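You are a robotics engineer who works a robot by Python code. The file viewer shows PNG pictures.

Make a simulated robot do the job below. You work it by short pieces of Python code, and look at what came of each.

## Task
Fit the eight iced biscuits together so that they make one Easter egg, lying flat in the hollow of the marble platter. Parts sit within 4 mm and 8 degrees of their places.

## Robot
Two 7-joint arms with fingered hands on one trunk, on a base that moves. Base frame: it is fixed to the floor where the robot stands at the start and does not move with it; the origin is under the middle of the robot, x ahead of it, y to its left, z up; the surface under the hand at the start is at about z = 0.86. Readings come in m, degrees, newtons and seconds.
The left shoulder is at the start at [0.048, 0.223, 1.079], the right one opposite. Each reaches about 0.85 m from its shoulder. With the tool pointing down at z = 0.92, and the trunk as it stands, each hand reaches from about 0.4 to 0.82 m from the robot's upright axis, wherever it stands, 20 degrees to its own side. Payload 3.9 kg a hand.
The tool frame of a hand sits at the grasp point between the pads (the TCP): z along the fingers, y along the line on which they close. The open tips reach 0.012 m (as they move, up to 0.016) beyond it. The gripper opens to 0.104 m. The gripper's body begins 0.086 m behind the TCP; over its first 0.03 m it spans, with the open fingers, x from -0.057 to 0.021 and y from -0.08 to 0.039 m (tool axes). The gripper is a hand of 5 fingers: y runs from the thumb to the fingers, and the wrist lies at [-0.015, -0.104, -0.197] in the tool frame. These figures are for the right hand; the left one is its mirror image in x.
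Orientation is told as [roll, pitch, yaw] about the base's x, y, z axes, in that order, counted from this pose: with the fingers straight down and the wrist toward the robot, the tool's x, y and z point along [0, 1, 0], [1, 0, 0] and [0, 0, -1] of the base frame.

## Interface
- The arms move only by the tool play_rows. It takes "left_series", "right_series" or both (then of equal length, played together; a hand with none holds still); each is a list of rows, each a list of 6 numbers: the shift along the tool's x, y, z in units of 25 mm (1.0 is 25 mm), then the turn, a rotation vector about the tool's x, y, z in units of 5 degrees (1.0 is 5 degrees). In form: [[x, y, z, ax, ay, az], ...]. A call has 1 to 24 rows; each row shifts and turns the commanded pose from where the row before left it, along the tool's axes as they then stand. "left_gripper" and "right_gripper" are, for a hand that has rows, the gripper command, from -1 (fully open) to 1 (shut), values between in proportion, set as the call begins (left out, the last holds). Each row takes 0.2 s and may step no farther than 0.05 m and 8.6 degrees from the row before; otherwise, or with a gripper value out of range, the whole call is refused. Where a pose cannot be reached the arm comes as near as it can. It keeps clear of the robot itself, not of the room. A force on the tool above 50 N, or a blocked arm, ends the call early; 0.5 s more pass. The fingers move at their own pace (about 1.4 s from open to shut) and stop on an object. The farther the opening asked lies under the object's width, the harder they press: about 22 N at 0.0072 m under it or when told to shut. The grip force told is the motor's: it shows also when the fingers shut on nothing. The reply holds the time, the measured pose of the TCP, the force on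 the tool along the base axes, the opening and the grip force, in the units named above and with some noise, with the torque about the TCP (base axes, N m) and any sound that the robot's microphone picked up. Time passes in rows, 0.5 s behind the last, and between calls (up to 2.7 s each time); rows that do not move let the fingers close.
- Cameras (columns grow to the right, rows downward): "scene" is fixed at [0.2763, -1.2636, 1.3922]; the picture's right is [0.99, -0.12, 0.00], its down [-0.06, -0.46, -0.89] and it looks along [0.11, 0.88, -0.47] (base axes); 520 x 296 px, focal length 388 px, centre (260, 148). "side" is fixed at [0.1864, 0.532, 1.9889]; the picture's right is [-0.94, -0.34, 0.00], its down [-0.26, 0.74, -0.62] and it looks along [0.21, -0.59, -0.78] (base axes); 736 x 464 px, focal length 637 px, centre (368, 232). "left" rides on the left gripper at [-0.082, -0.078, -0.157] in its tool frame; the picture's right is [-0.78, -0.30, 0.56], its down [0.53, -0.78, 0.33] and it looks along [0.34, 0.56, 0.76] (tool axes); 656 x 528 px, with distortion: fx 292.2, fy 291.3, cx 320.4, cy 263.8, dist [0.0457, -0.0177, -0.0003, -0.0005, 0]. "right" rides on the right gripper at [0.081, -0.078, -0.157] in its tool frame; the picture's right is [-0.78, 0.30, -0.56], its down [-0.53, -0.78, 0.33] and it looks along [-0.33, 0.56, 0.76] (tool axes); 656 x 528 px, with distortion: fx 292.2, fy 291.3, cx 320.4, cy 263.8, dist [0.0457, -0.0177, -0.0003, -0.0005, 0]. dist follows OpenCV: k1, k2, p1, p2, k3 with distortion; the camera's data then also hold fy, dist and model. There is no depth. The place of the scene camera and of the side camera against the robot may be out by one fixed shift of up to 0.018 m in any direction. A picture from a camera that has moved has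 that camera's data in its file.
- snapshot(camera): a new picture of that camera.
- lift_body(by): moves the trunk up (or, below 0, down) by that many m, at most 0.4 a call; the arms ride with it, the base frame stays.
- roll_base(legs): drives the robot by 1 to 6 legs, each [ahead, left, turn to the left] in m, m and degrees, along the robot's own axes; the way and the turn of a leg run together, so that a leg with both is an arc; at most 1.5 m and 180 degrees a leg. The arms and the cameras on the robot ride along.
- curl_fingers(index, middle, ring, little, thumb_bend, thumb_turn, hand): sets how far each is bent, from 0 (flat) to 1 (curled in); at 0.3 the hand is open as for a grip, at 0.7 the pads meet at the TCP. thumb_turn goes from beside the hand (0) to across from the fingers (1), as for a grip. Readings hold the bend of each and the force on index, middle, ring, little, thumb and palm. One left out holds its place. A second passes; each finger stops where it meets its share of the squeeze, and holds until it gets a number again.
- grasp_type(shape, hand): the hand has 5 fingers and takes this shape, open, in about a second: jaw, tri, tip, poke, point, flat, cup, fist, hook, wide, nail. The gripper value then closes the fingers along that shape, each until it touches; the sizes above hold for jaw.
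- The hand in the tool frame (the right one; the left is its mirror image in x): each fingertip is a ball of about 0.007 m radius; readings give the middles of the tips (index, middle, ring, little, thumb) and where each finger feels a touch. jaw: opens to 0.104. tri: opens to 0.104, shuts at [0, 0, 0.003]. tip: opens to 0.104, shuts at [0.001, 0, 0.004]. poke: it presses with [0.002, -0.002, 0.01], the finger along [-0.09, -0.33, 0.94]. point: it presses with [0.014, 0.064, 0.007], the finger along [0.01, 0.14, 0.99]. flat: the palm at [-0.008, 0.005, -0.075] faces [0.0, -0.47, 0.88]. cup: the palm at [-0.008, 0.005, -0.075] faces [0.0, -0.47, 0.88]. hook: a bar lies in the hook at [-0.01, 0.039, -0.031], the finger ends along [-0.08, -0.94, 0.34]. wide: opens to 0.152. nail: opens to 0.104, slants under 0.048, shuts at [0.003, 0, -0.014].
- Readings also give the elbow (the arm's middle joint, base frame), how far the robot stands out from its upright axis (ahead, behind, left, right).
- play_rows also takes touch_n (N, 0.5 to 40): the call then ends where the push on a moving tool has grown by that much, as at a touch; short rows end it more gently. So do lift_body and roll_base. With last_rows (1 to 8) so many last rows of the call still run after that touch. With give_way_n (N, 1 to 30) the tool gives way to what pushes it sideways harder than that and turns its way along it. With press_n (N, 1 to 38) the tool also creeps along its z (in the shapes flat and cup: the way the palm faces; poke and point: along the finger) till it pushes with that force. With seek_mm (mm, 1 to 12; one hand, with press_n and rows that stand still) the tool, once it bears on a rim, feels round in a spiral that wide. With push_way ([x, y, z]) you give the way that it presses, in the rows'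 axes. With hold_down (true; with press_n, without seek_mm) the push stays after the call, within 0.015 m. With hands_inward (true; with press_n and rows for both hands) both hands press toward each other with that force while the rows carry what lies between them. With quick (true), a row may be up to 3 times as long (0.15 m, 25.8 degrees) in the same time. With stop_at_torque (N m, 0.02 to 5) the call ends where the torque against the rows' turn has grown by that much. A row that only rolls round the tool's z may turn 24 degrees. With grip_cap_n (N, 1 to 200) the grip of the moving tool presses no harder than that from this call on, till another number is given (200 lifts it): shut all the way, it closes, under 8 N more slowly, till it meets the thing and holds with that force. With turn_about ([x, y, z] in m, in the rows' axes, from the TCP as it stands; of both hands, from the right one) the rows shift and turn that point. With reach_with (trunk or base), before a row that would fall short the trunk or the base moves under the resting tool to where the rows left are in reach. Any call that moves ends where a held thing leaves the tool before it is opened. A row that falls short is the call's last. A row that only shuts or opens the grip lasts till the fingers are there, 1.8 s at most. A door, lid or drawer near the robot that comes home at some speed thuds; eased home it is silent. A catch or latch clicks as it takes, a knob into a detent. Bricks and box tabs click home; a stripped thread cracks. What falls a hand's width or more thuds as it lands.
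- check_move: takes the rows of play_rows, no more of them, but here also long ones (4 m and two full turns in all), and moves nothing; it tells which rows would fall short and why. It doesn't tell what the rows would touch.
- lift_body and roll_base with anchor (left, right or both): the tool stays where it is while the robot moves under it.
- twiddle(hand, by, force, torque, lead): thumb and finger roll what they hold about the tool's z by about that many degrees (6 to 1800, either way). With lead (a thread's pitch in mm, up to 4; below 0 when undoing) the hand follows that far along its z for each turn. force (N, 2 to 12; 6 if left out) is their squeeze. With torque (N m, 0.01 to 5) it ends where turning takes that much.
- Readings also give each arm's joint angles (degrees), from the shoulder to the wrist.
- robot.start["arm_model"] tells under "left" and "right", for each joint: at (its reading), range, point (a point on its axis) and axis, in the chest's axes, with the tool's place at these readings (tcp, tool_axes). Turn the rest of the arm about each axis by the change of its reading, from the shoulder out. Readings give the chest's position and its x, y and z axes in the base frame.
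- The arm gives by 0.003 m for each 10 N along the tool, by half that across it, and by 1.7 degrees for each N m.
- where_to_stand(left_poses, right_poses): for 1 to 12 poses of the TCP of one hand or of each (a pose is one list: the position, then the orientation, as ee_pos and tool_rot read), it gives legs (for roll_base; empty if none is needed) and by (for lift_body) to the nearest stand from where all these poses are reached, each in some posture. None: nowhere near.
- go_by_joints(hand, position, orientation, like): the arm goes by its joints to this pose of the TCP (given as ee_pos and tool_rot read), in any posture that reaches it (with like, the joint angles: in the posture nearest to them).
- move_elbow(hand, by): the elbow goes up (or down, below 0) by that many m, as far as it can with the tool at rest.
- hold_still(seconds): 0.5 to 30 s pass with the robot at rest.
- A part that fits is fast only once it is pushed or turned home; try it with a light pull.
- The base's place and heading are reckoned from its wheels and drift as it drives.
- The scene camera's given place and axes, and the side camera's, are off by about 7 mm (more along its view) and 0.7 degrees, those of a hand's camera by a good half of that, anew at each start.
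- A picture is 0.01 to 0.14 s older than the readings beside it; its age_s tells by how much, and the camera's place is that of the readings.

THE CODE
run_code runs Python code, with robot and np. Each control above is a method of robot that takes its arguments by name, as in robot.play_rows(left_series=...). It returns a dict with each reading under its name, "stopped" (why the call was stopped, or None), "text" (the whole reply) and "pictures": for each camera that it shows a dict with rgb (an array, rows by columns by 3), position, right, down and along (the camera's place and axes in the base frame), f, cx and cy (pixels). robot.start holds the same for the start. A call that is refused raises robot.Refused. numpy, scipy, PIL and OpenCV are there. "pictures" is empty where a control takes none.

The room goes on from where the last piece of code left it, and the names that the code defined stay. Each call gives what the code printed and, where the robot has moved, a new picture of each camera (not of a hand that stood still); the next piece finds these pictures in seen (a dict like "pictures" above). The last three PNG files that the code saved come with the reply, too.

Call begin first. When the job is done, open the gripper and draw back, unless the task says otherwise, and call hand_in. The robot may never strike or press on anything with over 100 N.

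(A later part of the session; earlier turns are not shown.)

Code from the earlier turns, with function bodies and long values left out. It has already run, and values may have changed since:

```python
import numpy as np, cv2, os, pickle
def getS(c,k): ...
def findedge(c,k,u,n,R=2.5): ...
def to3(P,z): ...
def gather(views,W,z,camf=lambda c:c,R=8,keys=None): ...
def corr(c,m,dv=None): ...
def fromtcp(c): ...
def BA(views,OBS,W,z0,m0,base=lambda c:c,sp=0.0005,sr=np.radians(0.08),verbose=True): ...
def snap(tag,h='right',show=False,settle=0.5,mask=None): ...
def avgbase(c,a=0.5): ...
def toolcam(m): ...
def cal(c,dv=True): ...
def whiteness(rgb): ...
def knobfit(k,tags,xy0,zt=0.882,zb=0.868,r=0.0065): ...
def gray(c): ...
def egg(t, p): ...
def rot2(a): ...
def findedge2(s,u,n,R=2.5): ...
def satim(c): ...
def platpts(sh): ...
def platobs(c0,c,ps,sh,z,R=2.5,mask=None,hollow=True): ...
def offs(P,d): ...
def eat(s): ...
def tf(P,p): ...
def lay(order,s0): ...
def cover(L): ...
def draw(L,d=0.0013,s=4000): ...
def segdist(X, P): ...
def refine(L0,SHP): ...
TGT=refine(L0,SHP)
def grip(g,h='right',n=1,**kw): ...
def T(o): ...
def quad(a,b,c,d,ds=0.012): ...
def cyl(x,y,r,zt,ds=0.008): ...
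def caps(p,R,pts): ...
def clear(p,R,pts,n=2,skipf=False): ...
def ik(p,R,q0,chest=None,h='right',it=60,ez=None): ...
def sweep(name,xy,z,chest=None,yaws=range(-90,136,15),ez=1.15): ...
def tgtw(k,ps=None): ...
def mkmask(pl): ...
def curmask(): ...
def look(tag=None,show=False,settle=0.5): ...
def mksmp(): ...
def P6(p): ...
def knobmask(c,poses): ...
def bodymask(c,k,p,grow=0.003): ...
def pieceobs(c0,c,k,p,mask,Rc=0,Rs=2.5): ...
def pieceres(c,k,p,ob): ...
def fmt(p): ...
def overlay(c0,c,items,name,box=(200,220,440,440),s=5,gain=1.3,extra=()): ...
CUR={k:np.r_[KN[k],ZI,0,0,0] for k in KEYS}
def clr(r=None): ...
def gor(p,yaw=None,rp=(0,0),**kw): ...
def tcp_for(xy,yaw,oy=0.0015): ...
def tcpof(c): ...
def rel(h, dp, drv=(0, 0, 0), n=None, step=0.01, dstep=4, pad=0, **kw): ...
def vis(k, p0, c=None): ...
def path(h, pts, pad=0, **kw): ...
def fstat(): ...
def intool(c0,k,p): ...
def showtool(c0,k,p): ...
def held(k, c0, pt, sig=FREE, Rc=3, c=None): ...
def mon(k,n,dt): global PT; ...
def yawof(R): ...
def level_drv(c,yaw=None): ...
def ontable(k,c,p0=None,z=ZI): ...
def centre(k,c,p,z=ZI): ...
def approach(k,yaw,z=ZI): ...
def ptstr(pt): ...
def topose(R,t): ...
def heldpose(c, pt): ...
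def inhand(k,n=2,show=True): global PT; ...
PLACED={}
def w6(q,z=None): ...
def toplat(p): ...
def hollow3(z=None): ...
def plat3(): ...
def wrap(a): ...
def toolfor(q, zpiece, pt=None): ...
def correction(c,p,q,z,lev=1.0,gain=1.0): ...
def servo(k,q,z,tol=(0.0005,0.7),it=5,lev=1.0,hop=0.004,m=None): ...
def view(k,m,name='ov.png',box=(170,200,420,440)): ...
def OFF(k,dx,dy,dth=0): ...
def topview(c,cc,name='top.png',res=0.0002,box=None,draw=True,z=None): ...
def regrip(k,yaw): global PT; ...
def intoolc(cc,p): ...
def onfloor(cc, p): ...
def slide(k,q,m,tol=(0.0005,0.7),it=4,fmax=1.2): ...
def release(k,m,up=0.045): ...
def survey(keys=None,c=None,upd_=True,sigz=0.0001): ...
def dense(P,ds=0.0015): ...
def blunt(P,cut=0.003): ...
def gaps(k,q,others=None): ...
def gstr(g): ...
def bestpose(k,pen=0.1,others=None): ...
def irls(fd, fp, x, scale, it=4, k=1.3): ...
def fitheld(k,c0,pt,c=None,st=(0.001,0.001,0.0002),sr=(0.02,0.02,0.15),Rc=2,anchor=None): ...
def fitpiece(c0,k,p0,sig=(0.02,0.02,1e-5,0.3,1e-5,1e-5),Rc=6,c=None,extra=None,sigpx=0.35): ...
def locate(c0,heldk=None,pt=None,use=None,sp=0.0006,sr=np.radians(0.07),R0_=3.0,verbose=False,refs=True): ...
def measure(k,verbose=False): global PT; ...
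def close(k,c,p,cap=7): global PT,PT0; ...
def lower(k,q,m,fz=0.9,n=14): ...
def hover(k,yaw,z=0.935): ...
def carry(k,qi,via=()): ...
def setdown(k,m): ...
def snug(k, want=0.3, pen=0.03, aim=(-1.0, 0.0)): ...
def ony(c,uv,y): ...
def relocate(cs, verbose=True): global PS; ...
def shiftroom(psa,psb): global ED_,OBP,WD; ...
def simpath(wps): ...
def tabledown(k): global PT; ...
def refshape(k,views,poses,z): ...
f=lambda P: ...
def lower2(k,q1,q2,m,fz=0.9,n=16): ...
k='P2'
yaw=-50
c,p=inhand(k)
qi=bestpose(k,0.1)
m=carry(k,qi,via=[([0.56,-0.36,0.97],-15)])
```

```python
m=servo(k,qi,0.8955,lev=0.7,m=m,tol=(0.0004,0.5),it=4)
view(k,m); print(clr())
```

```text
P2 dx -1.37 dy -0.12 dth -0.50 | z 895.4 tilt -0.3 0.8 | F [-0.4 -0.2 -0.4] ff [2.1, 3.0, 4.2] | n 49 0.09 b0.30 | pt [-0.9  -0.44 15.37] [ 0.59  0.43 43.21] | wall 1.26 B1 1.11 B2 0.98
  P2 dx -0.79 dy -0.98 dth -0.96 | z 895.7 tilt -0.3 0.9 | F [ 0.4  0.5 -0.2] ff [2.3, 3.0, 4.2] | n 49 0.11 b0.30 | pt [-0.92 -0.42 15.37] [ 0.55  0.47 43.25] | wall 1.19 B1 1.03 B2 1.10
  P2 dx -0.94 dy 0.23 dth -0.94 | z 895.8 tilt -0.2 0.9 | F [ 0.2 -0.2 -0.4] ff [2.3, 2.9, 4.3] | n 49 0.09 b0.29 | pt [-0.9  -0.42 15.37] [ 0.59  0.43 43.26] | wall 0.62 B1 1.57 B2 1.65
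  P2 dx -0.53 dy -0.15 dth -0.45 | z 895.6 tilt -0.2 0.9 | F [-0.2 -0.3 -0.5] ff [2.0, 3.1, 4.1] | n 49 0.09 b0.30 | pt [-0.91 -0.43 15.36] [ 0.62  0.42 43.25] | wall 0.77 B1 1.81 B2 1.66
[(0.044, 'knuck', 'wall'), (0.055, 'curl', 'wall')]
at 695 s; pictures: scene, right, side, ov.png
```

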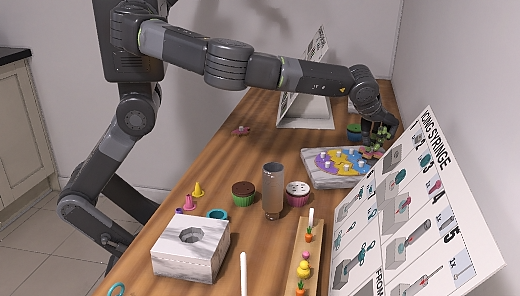

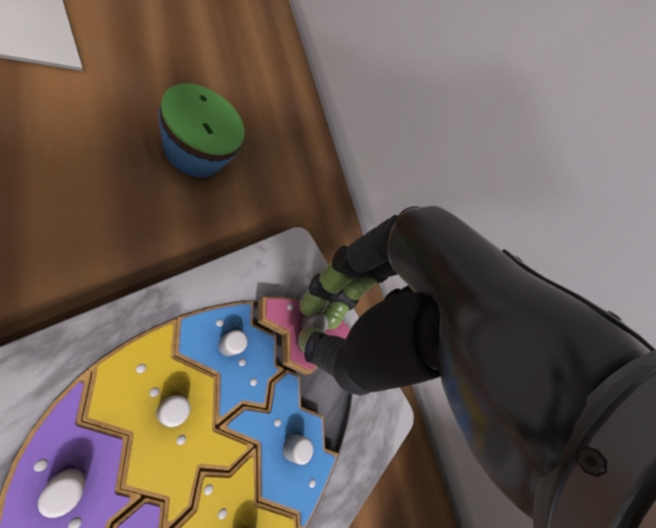

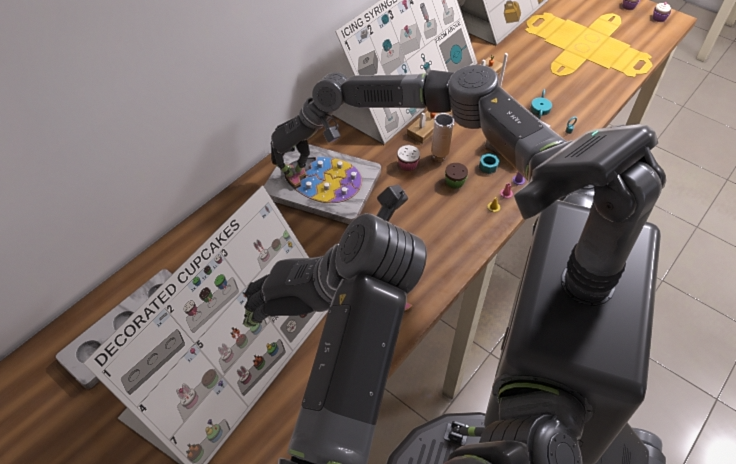

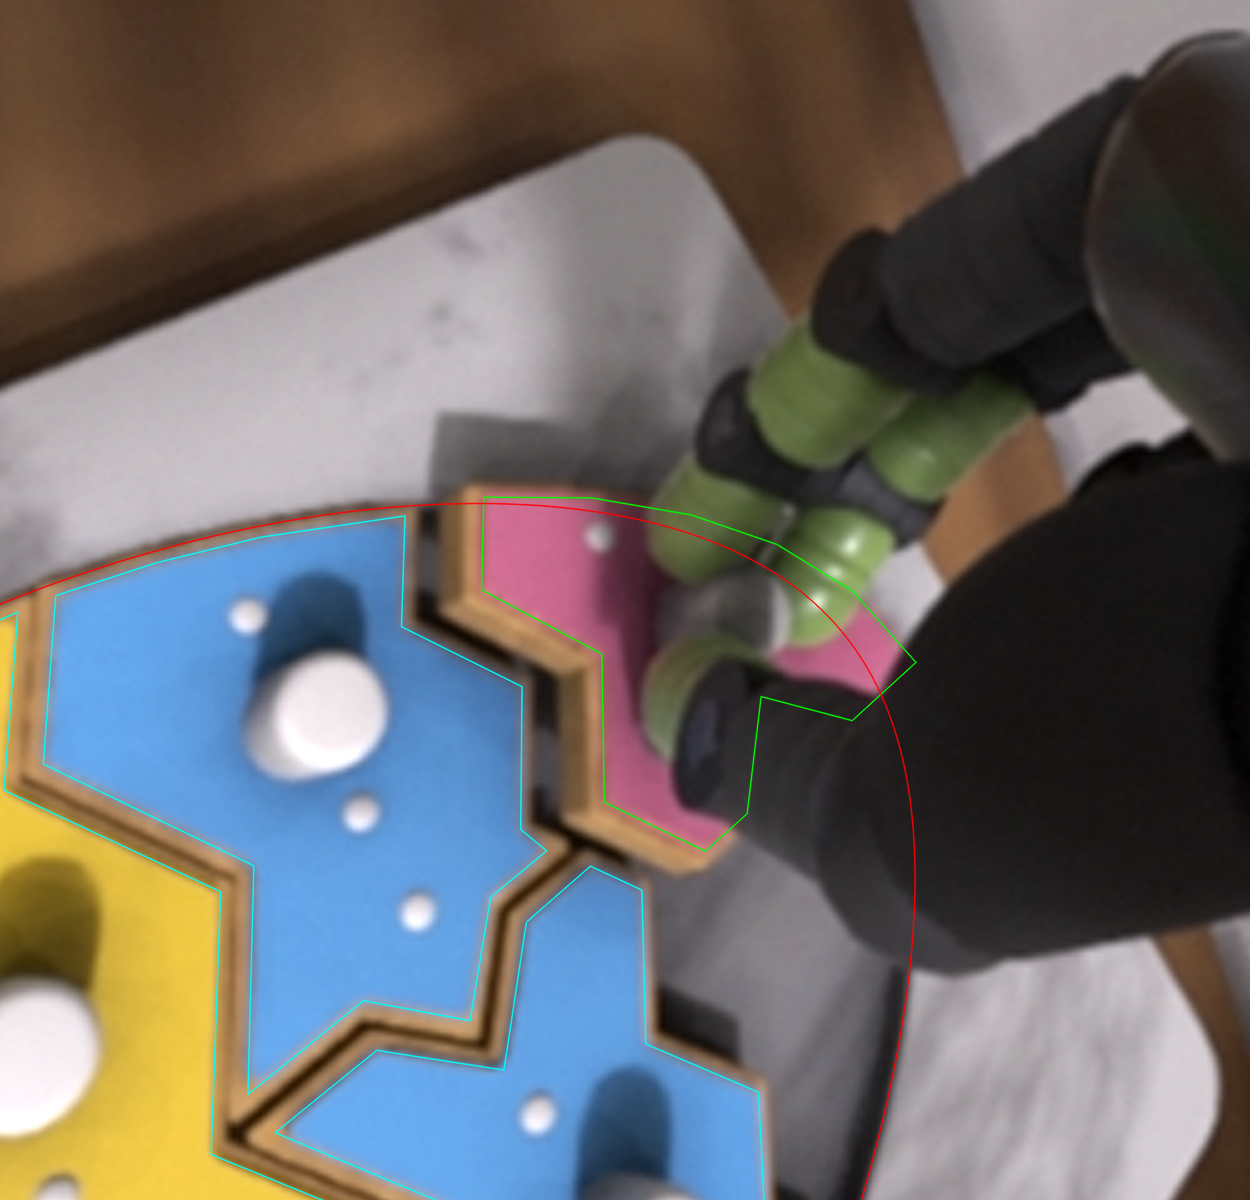

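```python
q1=OFF(k,-0.6,-0.2,-0.6); q2=OFF(k,-1.1,-0.4,-0.6)
print(gstr(gaps(k,q1)),'|',gstr(gaps(k,q2)))
m=lower2(k,q1,q2,m)
view(k,m)
```

```text
wall 0.88 B1 1.66 B2 1.56 | wall 1.32 B1 1.13 B2 1.04
  P2 dx -1.22 dy 0.19 dth -0.39 | z 893.8 tilt -0.1 0.9 | F [ 0.1 -0.1 -0.2] ff [2.3, 3.0, 4.2] | n 49 0.08 b0.30 | pt [-0.91 -0.4  15.36] [ 0.63  0.33 43.31] | wall 0.94 B1 1.43 B2 1.24
  P2 dx 0.08 dy -0.34 dth -0.48 | z 892.4 tilt -0.2 1.0 | F [-0.1  0.  -0. ] ff [2.2, 3.0, 4.2] | n 49 0.08 b0.30 | pt [-0.91 -0.42 15.37] [ 0.63  0.5  43.23] | wall 0.17 B1 2.19 B2 2.05
  P2 dx -0.82 dy -0.92 dth -0.90 | z 890.5 tilt -0.1 1.0 | F [ 0.1  0.2 -0.2] ff [2.2, 2.9, 4.2] | n 49 0.08 b0.29 | pt [-0.92 -0.4  15.37] [ 0.61  0.42 43.3 ] | wall 1.20 B1 1.08 B2 1.15
  P2 dx -0.46 dy 0.04 dth -0.94 | z 889.2 tilt -0.2 1.0 | F [-0.1  0.2 -0. ] ff [2.2, 3.1, 4.2] | n 49 0.10 b0.29 | pt [-0.92 -0.39 15.37] [ 0.63  0.46 43.27] | wall 0.52 B1 1.88 B2 1.92
  P2 dx -0.84 dy -0.70 dth -0.81 | z 887.9 tilt -0.1 0.5 | F [ 0.2 -0.4  0.1] ff [2.4, 3.1, 4.1] | n 49 0.11 b0.27 | pt [-0.88 -0.33 15.36] [ 0.57  0.34 42.9 ] | wall 1.20 B1 1.37 B2 1.41
  P2 dx -0.59 dy -0.18 dth -0.52 | z 886.0 tilt -0.2 0.5 | F [-0.3 -0.1  0.1] ff [2.2, 2.9, 4.2] | n 49 0.09 b0.30 | pt [-0.97 -0.37 15.36] [ 0.54  0.46 43.19] | wall 0.86 B1 1.94 B2 1.81
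  P2 dx -0.79 dy -0.62 dth -0.57 | z 884.2 tilt -0.5 0.5 | F [ 0.1 -0.   0. ] ff [2.1, 3.0, 4.3] | n 49 0.09 b0.26 | pt [-0.97 -0.37 15.37] [ 0.49  0.65 43.14] | wall 1.07 B1 1.64 B2 1.59
at 703 s; pictures: scene, right, side, ov.png
```

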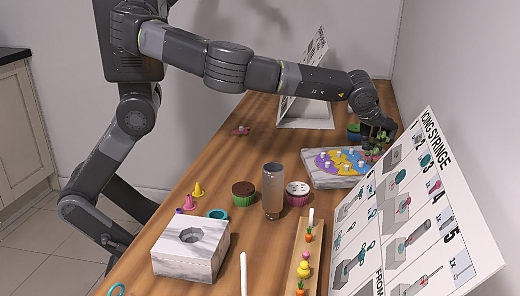

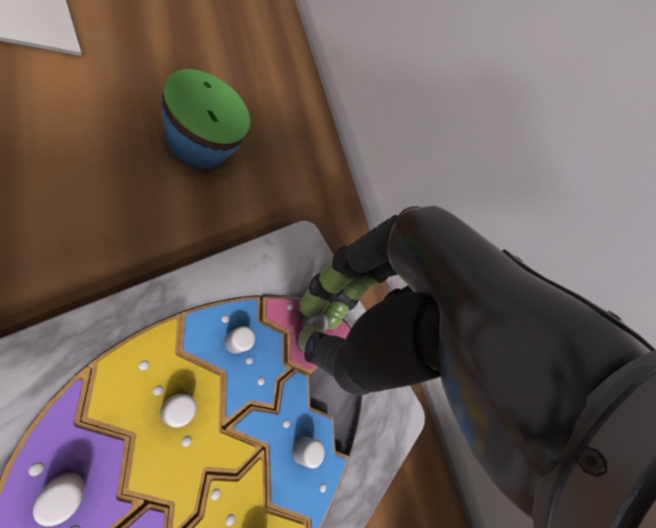

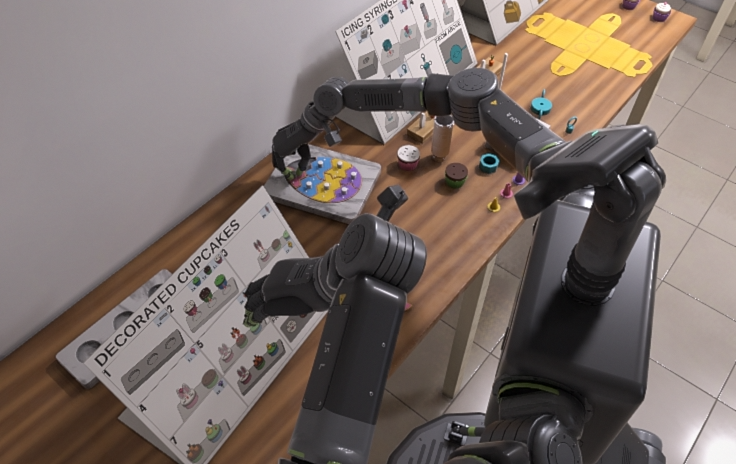

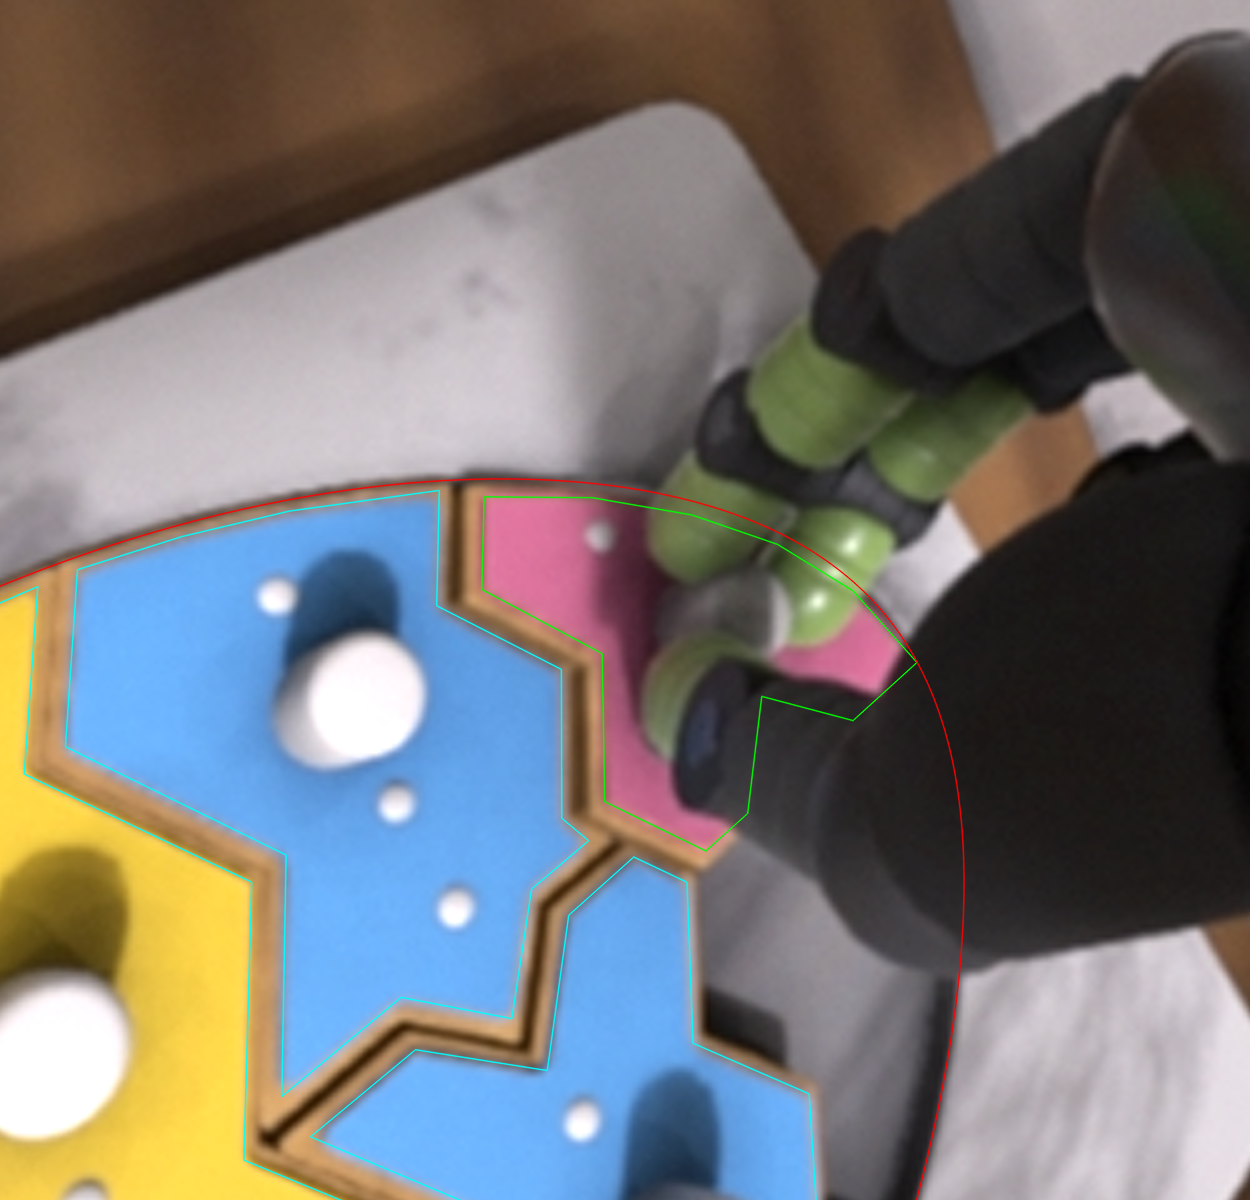

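```python
nb={**PLACED,**m[1]['nb']}
for kk,v in nb.items(): d=v-TGT[kk]; print(kk,(d[:2]*1e3).round(2),round(np.degrees(wrap(d[2])),2))
for off in [(-0.8,-0.6,-0.5),(-1.42,1.28,0.1),(-1.2,1.0,0),(-2,1.8,0),(-1.8,1.6,1),(-1.8,1.6,-1)]:
    q=OFF('P2',*off); print(off,gstr(gaps('P2',q,nb)))
    bestpose('P1',0.05,others={**nb,'P2':q})
```

```text
V2 [-0.25  0.64] -0.11
V1 [-0.93 -0.02] -0.49
Y1 [-0.8   0.51] -0.51
Y2 [-1.33 -0.11] 0.55
B1 [-1.74 -0.24] -0.16
B2 [-1.82  0.58] -0.34
(-0.8, -0.6, -0.5) wall 1.05 B1 1.65 B2 1.58
best P1 [-1.31 -0.59 -0.8 ] wall 0.96 B1 1.17 P2 0.92
(-1.42, 1.28, 0.1) wall 0.24 B1 2.21 B2 1.11
best P1 [-1.01  0.48  0.33] wall 1.38 B1 1.42 P2 1.52
(-1.2, 1.0, 0) wall 0.34 B1 2.23 B2 1.46
best P1 [-1.05  0.32  0.12] wall 1.33 B1 1.44 P2 1.53
(-2, 1.8, 0) wall 0.07 B1 2.01 B2 0.35
best P1 [-1.03  0.43  0.27] wall 1.37 B1 1.42 P2 1.50
(-1.8, 1.6, 1) wall 0.40 B1 2.13 B2 0.47
best P1 [-0.96  0.54  0.42] wall 1.38 B1 1.44 P2 1.70
(-1.8, 1.6, -1) wall -0.25 B1 1.94 B2 0.42
best P1 [-1.24  0.18  0.12] wall 1.32 B1 1.36 P2 1.40
at 703 s; pictures: none, as the robot has not moved
```

```python
qs=OFF(k,-1.4,0.9,0.1); print(gstr(gaps(k,qs,nb)))
m=slide(k,qs,m); m=setdown(k,m)
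view(k,m)
```

```text
wall 0.55 B1 2.01 B2 1.34
  P2 dx -1.06 dy 1.14 dth -0.21 | z 884.3 tilt -0.4 0.7 | F [-0.1 -0.2 -0. ] ff [2.2, 2.9, 4.2] | n 49 0.09 b0.27 | pt [-0.98 -0.38 15.36] [ 0.53  0.69 43.  ] | wall 0.10 B1 2.32 B2 1.77
at 705 s; pictures: scene, side, ov.png
```

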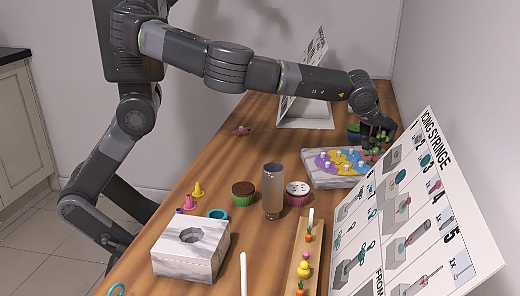

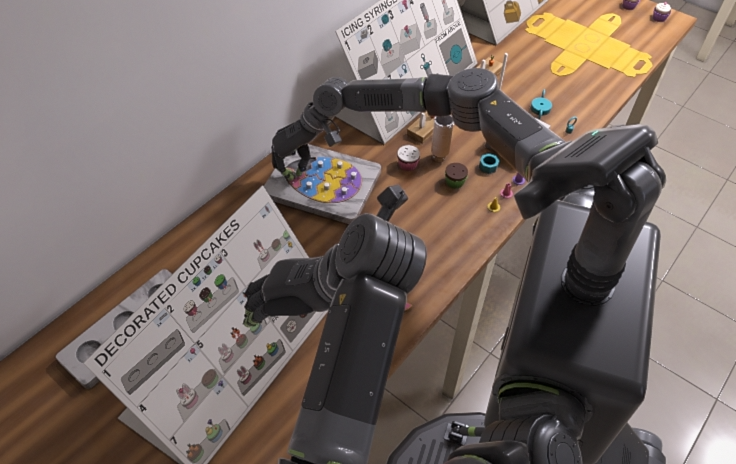

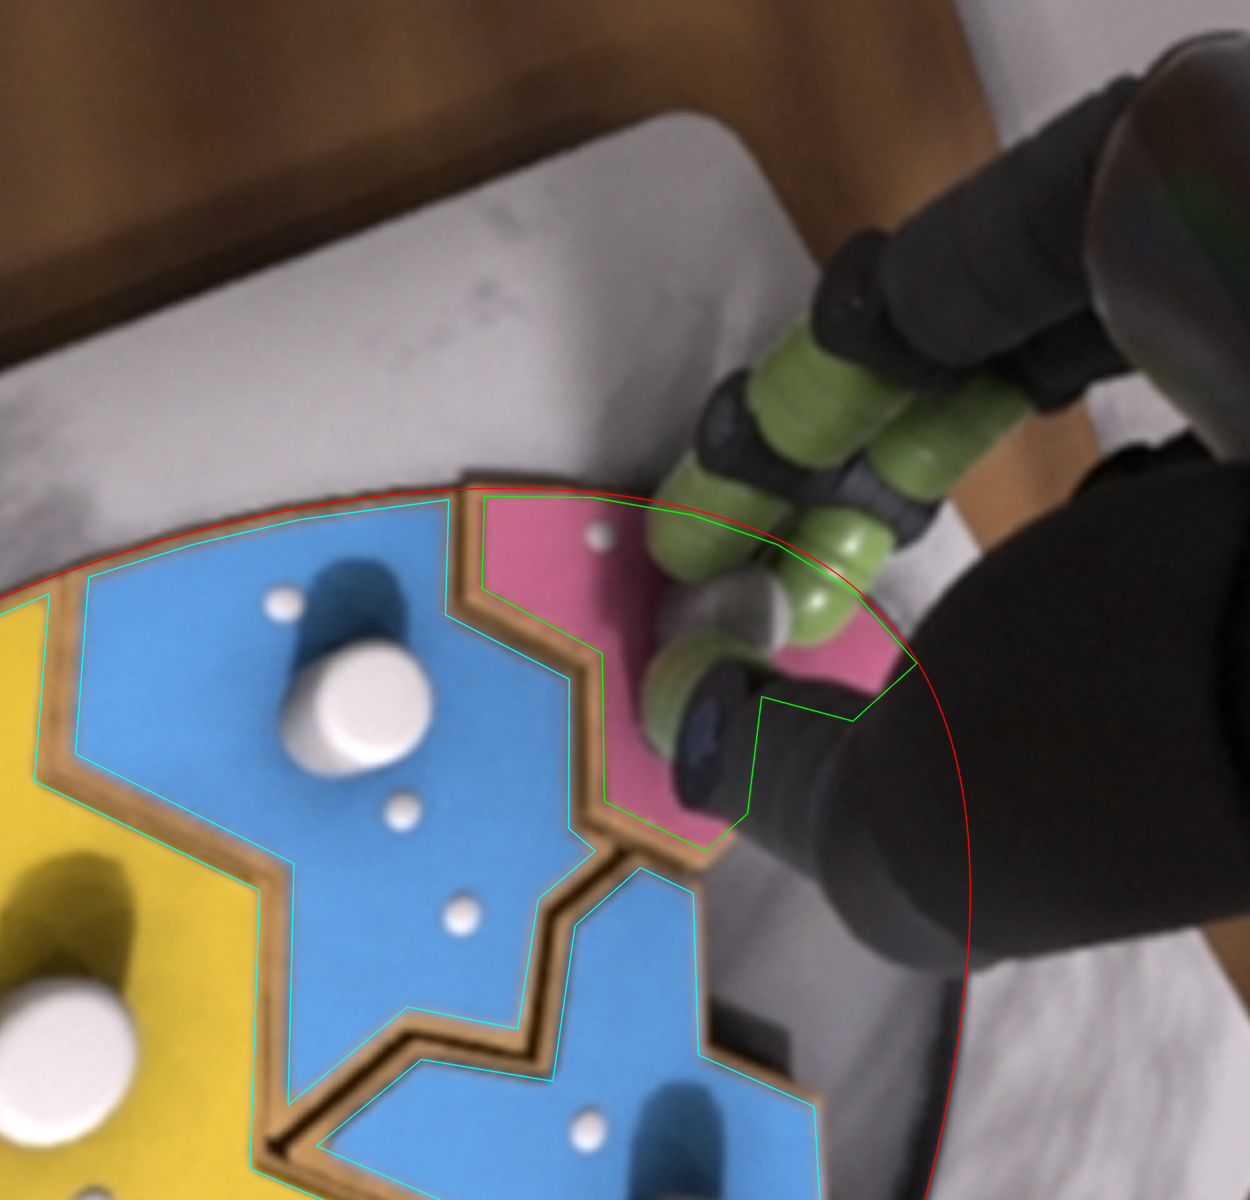

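```python
release(k,m); print(clr())
gor([0.67,-0.44,0.96],-8)
c,cc,o=survey(); topview(c,cc)
```

```text
w 0.014 gf 0.0 ff [0.2, 0.0, 0.0, 0.0, 0.0, 0.1] F [0.0, 0.03, 0.13] tips [[0.0095, 0.0136, 0.0038], [-0.0095, 0.0154, 0.0038], [-0.0002, -0.0147, 0.003]] touch None 
  w 0.0232 gf 0.1 ff [0.0, 0.1, 0.2, 0.0, 0.0, 0.1] F [-0.15, 0.54, -0.07] tips [[0.0094, 0.019, 0.0035], [-0.0092, 0.019, 0.0042], [0.0003, -0.0197, 0.0034]] touch None 
[(0.045, 'knuck', 'wall'), (0.057, 'curl', 'wall')]
t 711.5 stop None pos [0.6704, -0.4398, 0.9589] rot [0.1, 0.1, -8.0] F [-0.5, 0.2, 0.5] w 0.0363 gf 0.0 q [98.1, 60.5, -109.5, 77.1, 76.7, -44.7, 33.4] elb [0.2749, -0.4993, 1.2211]
   clear [(0.064, 'knuck', 'wall'), (0.068, 'fing', 'wall')]
  locate dv [-0.    0.01 -0.04] [-0.01 -0.05  0.36] n [0, 72] {} med 0.06 sd [0.32 0.27 0.16]
  V2 dx -0.61 dy 0.18 dth 0.45 z 884.0 n 101 med 0.14 sd [0.03 0.04 0.1  0.06] 
  V1 dx -0.76 dy -0.01 dth -0.46 z 884.0 n 95 med 0.08 sd [0.03 0.05 0.1  0.08] 
  Y1 dx -1.11 dy 0.49 dth -0.08 z 884.0 n 162 med 0.09 sd [0.02 0.02 0.09 0.04] 
  Y2 dx -1.42 dy -0.24 dth 0.52 z 884.0 n 119 med 0.11 sd [0.04 0.05 0.1  0.08] 
  B1 dx -1.76 dy -0.30 dth -0.16 z 884.0 n 128 med 0.09 sd [0.04 0.05 0.1  0.07] 
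  B2 dx -2.00 dy 0.79 dth 0.22 z 884.0 n 118 med 0.09 sd [0.04 0.03 0.1  0.08] 
  P2 dx -1.86 dy 2.05 dth 1.52 z 884.0 n 107 med 0.10 sd [0.06 0.04 0.1  0.1 ]
at 712 s; pictures: scene, right, side, top.png
```

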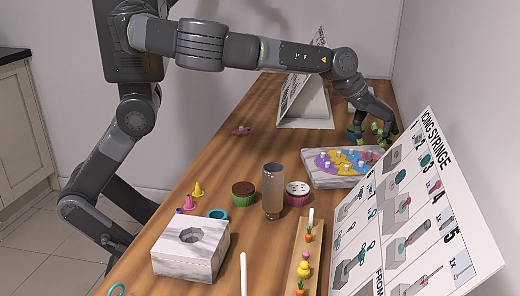

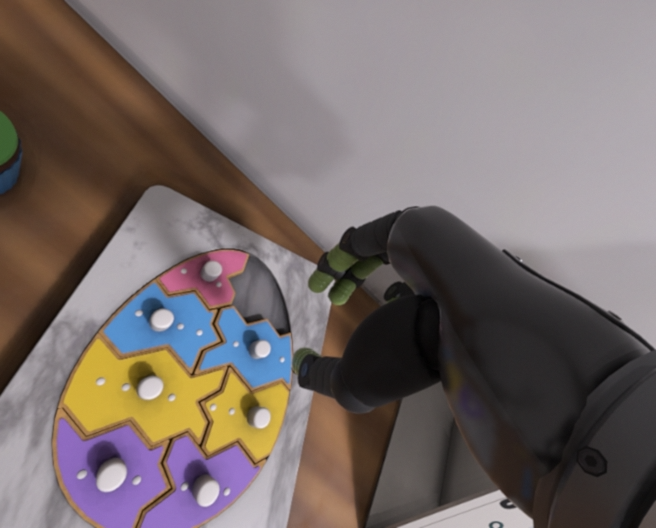

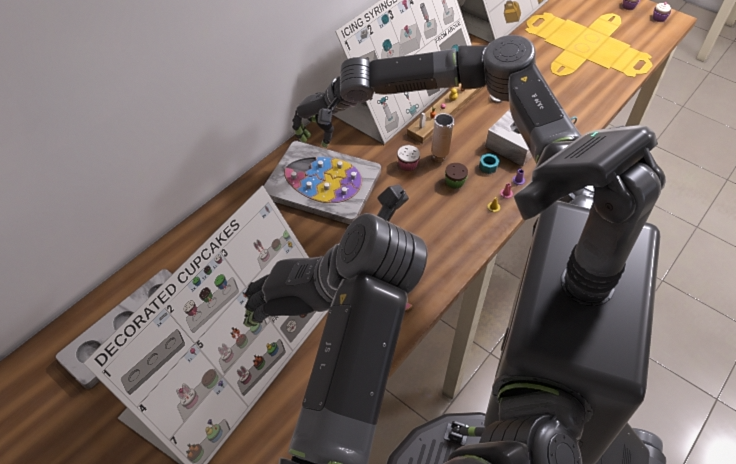

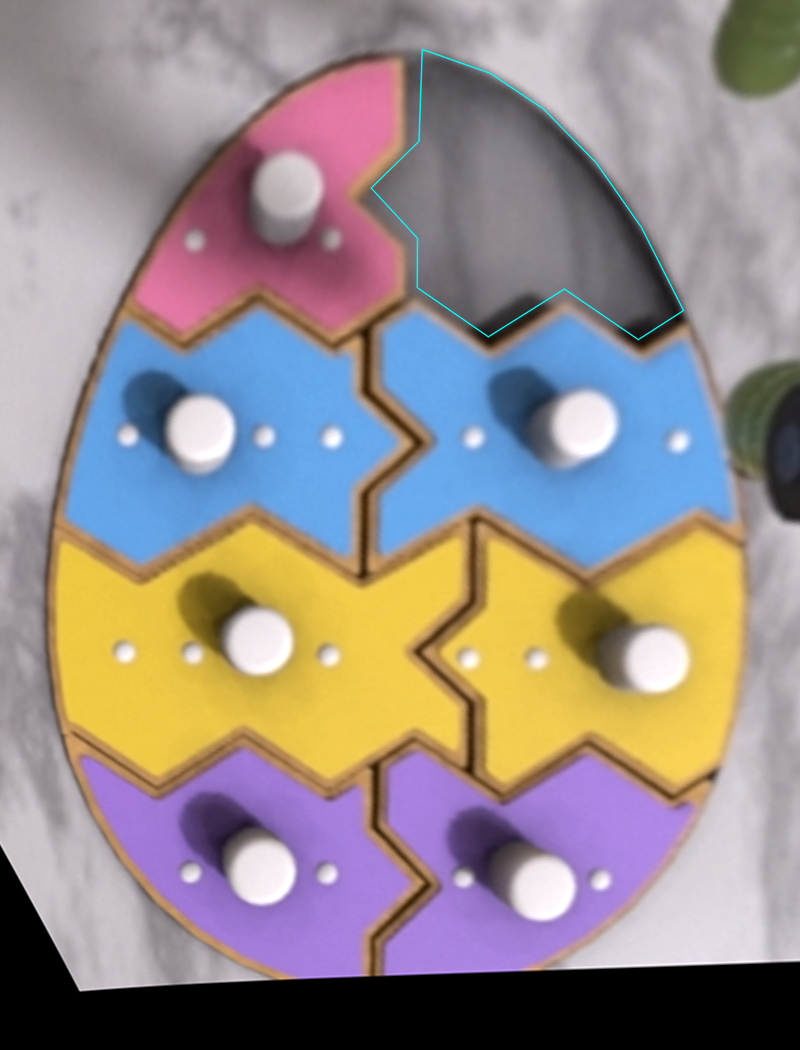

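```python
sv=dict(PLACED)
c,cc,o=survey(sigz=0.003)
PLACED.update(sv)
k='P1'
for yaw in (135,150):
    t=tcp_for(CUR[k][:2],yaw); print(yaw)
    simpath([([0.50,-0.34,1.0],20),([0.43,-0.20,1.0],65),([*t,0.99],yaw),([*t,0.935],yaw),([*t,0.88],yaw)])
```

```text
  locate dv [-0.02  0.02 -0.02] [ 0.   -0.01  0.4 ] n [0, 72] {} med 0.07 sd [0.32 0.27 0.16]
  V2 dx -0.41 dy 0.29 dth 0.40 z 885.2 n 99 med 0.12 sd [0.14 0.08 0.74 0.08] 
  V1 dx -0.83 dy -0.16 dth -0.43 z 883.5 n 94 med 0.08 sd [0.13 0.23 0.71 0.08] 
  Y1 dx -1.13 dy 0.50 dth -0.10 z 884.3 n 162 med 0.09 sd [0.02 0.03 0.26 0.04] 
  Y2 dx -1.42 dy 0.28 dth 0.50 z 885.4 n 119 med 0.09 sd [0.04 0.3  0.77 0.08] 
  B1 dx -1.77 dy -0.28 dth -0.16 z 884.1 n 127 med 0.09 sd [0.11 0.18 0.54 0.07] 
  B2 dx -1.87 dy 0.75 dth 0.26 z 883.3 n 118 med 0.09 sd [0.12 0.04 0.59 0.08] 
  P2 dx -1.77 dy 2.06 dth 1.53 z 883.7 n 107 med 0.11 sd [0.34 0.09 0.86 0.1 ] 
135
[ 0.5  -0.34  1.  ] 20 err 0.0000 [ 107.   84. -108.  119.   79.  -51.   19.] [(0.086, 'knuck', 'wall'), (0.092, 'fing', 'wall'), (0.102, 'curl', 'wall'), (0.123, 'hand', 'wall'), (0.125, 'knuck', 'syrsign')]
[ 0.43 -0.2   1.  ] 65 err 0.0000 [ 105.   74. -107.  128.  100.  -48.  -15.] [(0.102, 'knuck', 'cupsign'), (0.106, 'curl', 'cupsign'), (0.108, 'fing', 'cupsign'), (0.145, 'hand', 'cupsign'), (0.153, 'thumb', 'cupsign')]
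[ 0.37432212 -0.13568971  0.99      ] 135 err 0.0000 [  97.   51. -101.  117.  127.  -72.  -78.] [(0.102, 'knuck', 'cupsign'), (0.103, 'curl', 'cupsign'), (0.111, 'fing', 'cupsign'), (0.128, 'wrist', 'cupsign'), (0.134, 'hand', 'cupsign')]
[ 0.37432212 -0.13568971  0.935     ] 135 err 0.0001 [  92.   50. -105.  115.  122.  -67.  -81.] [(0.106, 'wrist', 'cupsign'), (0.113, 'hand', 'cupsign'), (0.115, 'thumb', 'cupsign'), (0.116, 'fore', 'cupsign'), (0.128, 'curl', 'cupsign')]
[ 0.37432212 -0.13568971  0.88      ] 135 err 0.0001 [  86.   48. -108.  112.  117.  -62.  -84.] [(0.085, 'wrist', 'cupsign'), (0.089, 'hand', 'cupsign'), (0.095, 'fore', 'cupsign'), (0.097, 'thumb', 'cupsign'), (0.101, 'curl', 'cupsign')]
150
[ 0.5  -0.34  1.  ] 20 err 0.0000 [ 107.   84. -108.  119.   79.  -51.   19.] [(0.086, 'knuck', 'wall'), (0.092, 'fing', 'wall'), (0.102, 'curl', 'wall'), (0.123, 'hand', 'wall'), (0.125, 'knuck', 'syrsign')]
[ 0.43 -0.2   1.  ] 65 err 0.0000 [ 105.   74. -107.  128.  100.  -48.  -15.] [(0.102, 'knuck', 'cupsign'), (0.106, 'curl', 'cupsign'), (0.108, 'fing', 'cupsign'), (0.145, 'hand', 'cupsign'), (0.153, 'thumb', 'cupsign')]
[ 0.3745605  -0.13537905  0.99      ] 150 err 0.0000 [  97.   46. -101.  113.  129.  -80.  -89.] [(0.102, 'knuck', 'cupsign'), (0.103, 'curl', 'cupsign'), (0.11, 'wrist', 'cupsign'), (0.111, 'fing', 'cupsign'), (0.12, 'fore', 'cupsign')]
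[ 0.3745605  -0.13537905  0.935     ] 150 err 0.0001 [  91.   45. -104.  112.  123.  -75.  -92.] [(0.086, 'wrist', 'cupsign'), (0.096, 'fore', 'cupsign'), (0.103, 'hand', 'cupsign'), (0.109, 'thumb', 'cupsign'), (0.138, 'curl', 'cupsign')]
[ 0.3745605  -0.13537905  0.88      ] 150 err 0.0001 [  86.   43. -107.  108.  118.  -71.  -95.] [(0.063, 'wrist', 'cupsign'), (0.073, 'fore', 'cupsign'), (0.08, 'hand', 'cupsign'), (0.09, 'thumb', 'cupsign'), (0.112, 'curl', 'cupsign')]
at 713 s; pictures: scene, side
```

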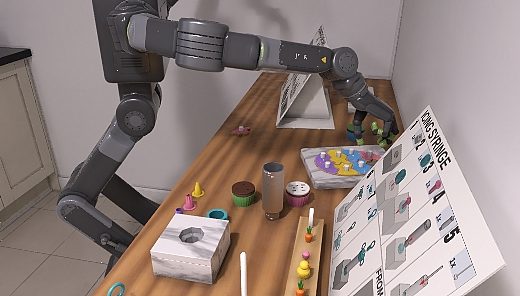

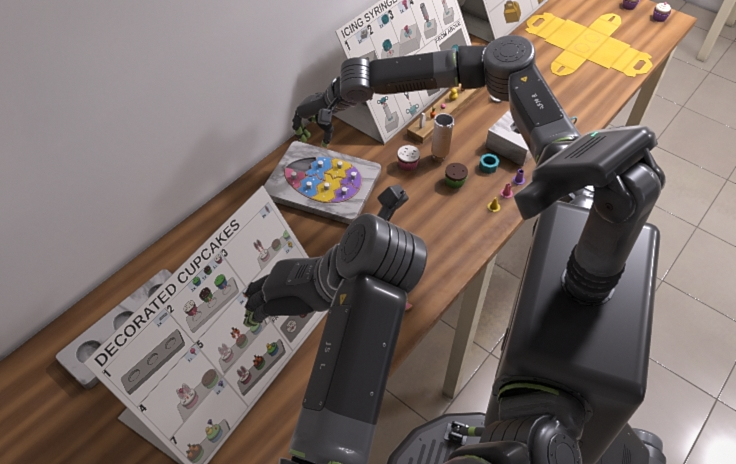

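```python
k='P1'; yaw=135
gor([0.50,-0.34,1.0],20,step=0.025)
gor([0.43,-0.20,1.0],65,step=0.025)
hover(k,yaw)
c=look(); p=CUR[k].copy(); p,inf=fitpiece(c,k,p); print(fmt(p),inf['n'],inf['med'])
overlay(c,cal(c),[(k,p,(0,255,0),0)],'ov.png',gain=1.1)
```

```text
t 715.4 stop None pos [0.4991, -0.3393, 0.9999] rot [-0.3, -0.2, 20.1] F [0.1, -0.2, 0.2] w 0.0367 gf 0.1 q [99.8, 84.0, -102.7, 119.6, 76.7, -50.8, 20.1] elb [0.1513, -0.5459, 1.2197]
   clear [(0.172, 'thumb', 'white'), (0.181, 'fing', 'cupsign')]
t 717.5 stop None pos [0.4318, -0.1976, 0.9999] rot [0.5, -0.2, 64.8] F [0.0, -0.4, -0.9] w 0.0367 gf 0.1 q [96.3, 73.6, -98.7, 127.5, 98.0, -50.0, -14.4] elb [0.2058, -0.5342, 1.2183]
   clear [(0.099, 'knuck', 'cupsign'), (0.104, 'curl', 'cupsign')]
t 721.1 stop None pos [0.3727, -0.1387, 0.979] rot [-0.1, 0.1, 135.0] F [0.1, 0.0, 0.5] w 0.0367 gf 0.0 q [90.0, 51.6, -94.4, 117.2, 122.6, -74.1, -75.8] elb [0.3139, -0.4659, 1.2033]
   clear [(0.127, 'wrist', 'cupsign'), (0.136, 'hand', 'cupsign')]
t 722.1 stop None pos [0.3752, -0.1351, 0.935] rot [-0.1, 0.1, 135.0] F [-0.2, -0.4, -0.3] w 0.0367 gf 0.1 q [86.9, 50.2, -98.3, 115.5, 119.0, -69.9, -78.5] elb [0.3206, -0.4632, 1.1854]
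   clear [(0.107, 'wrist', 'cupsign'), (0.113, 'hand', 'cupsign')]
[372.7 -134.5 868.0 mm, th 0.25, tilt 0.00 0.00] 82 0.07169655476827219
at 724 s; pictures: scene, right, side, ov.png
```

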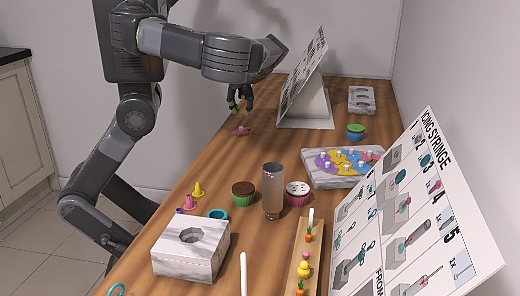

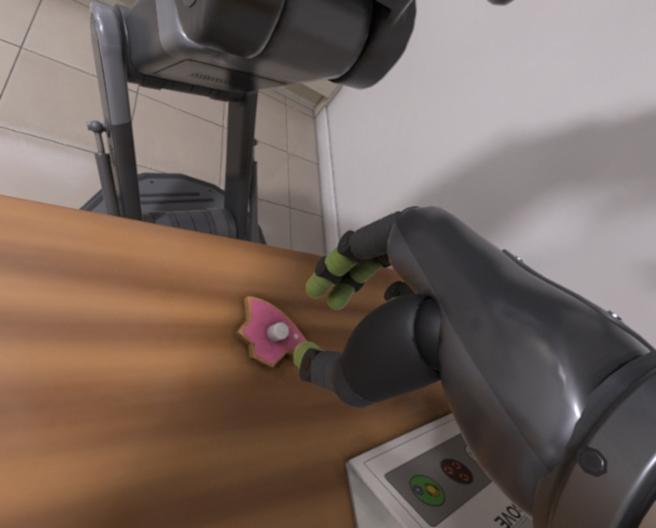

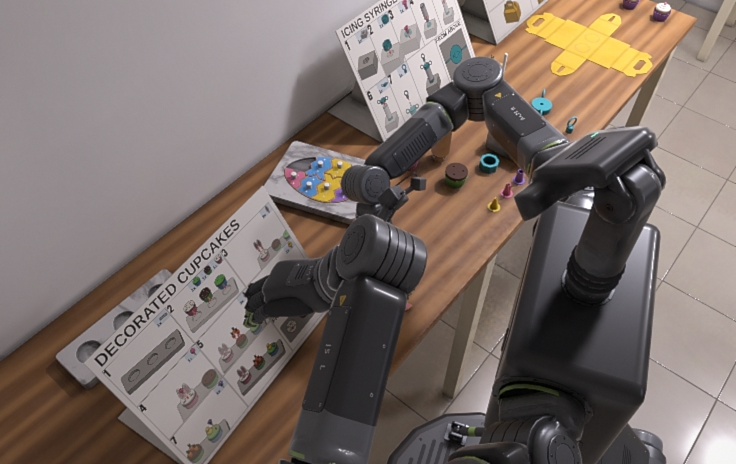

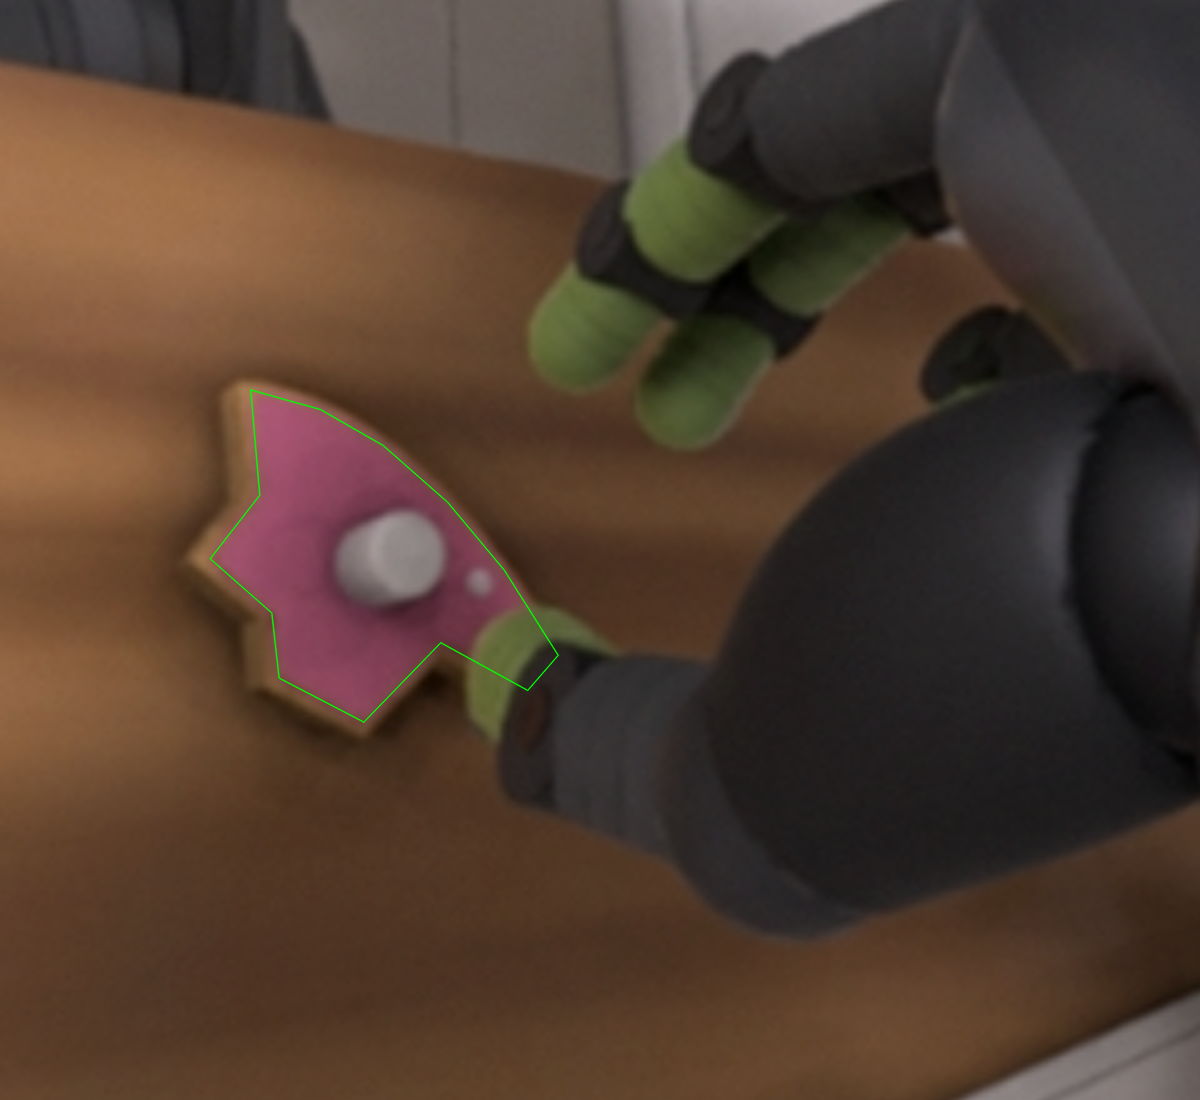

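```python
c,p=approach(k,yaw)
overlay(c,cal(c),[(k,p,(0,255,0),0)],'ov.png',gain=1.1)
```

```text
seen [372.7 -134.5 868.0 mm, th 0.26, tilt 0.00 0.00] 82 0.09
  in tool [-0.58  0.78 33.62] rpy [ 2.0000e-02  1.4000e-01 -1.3489e+02]
  in tool [-0.41  0.86 14.4 ] rpy [-4.0000e-02 -4.1000e-01 -1.3479e+02]
clear [(0.087, 'wrist', 'cupsign'), (0.09, 'hand', 'cupsign')]
  w 0.029 gf 0.1 ff [0.0, 0.0, 0.0, 0.0, 0.1, 0.0] F [-0.01, -0.55, -0.16] tips [[0.0088, 0.021, 0.0038], [-0.0077, 0.0213, 0.0028], [0.0004, -0.0222, 0.0028]] touch None
at 728 s; pictures: scene, right, side, ov.png
```

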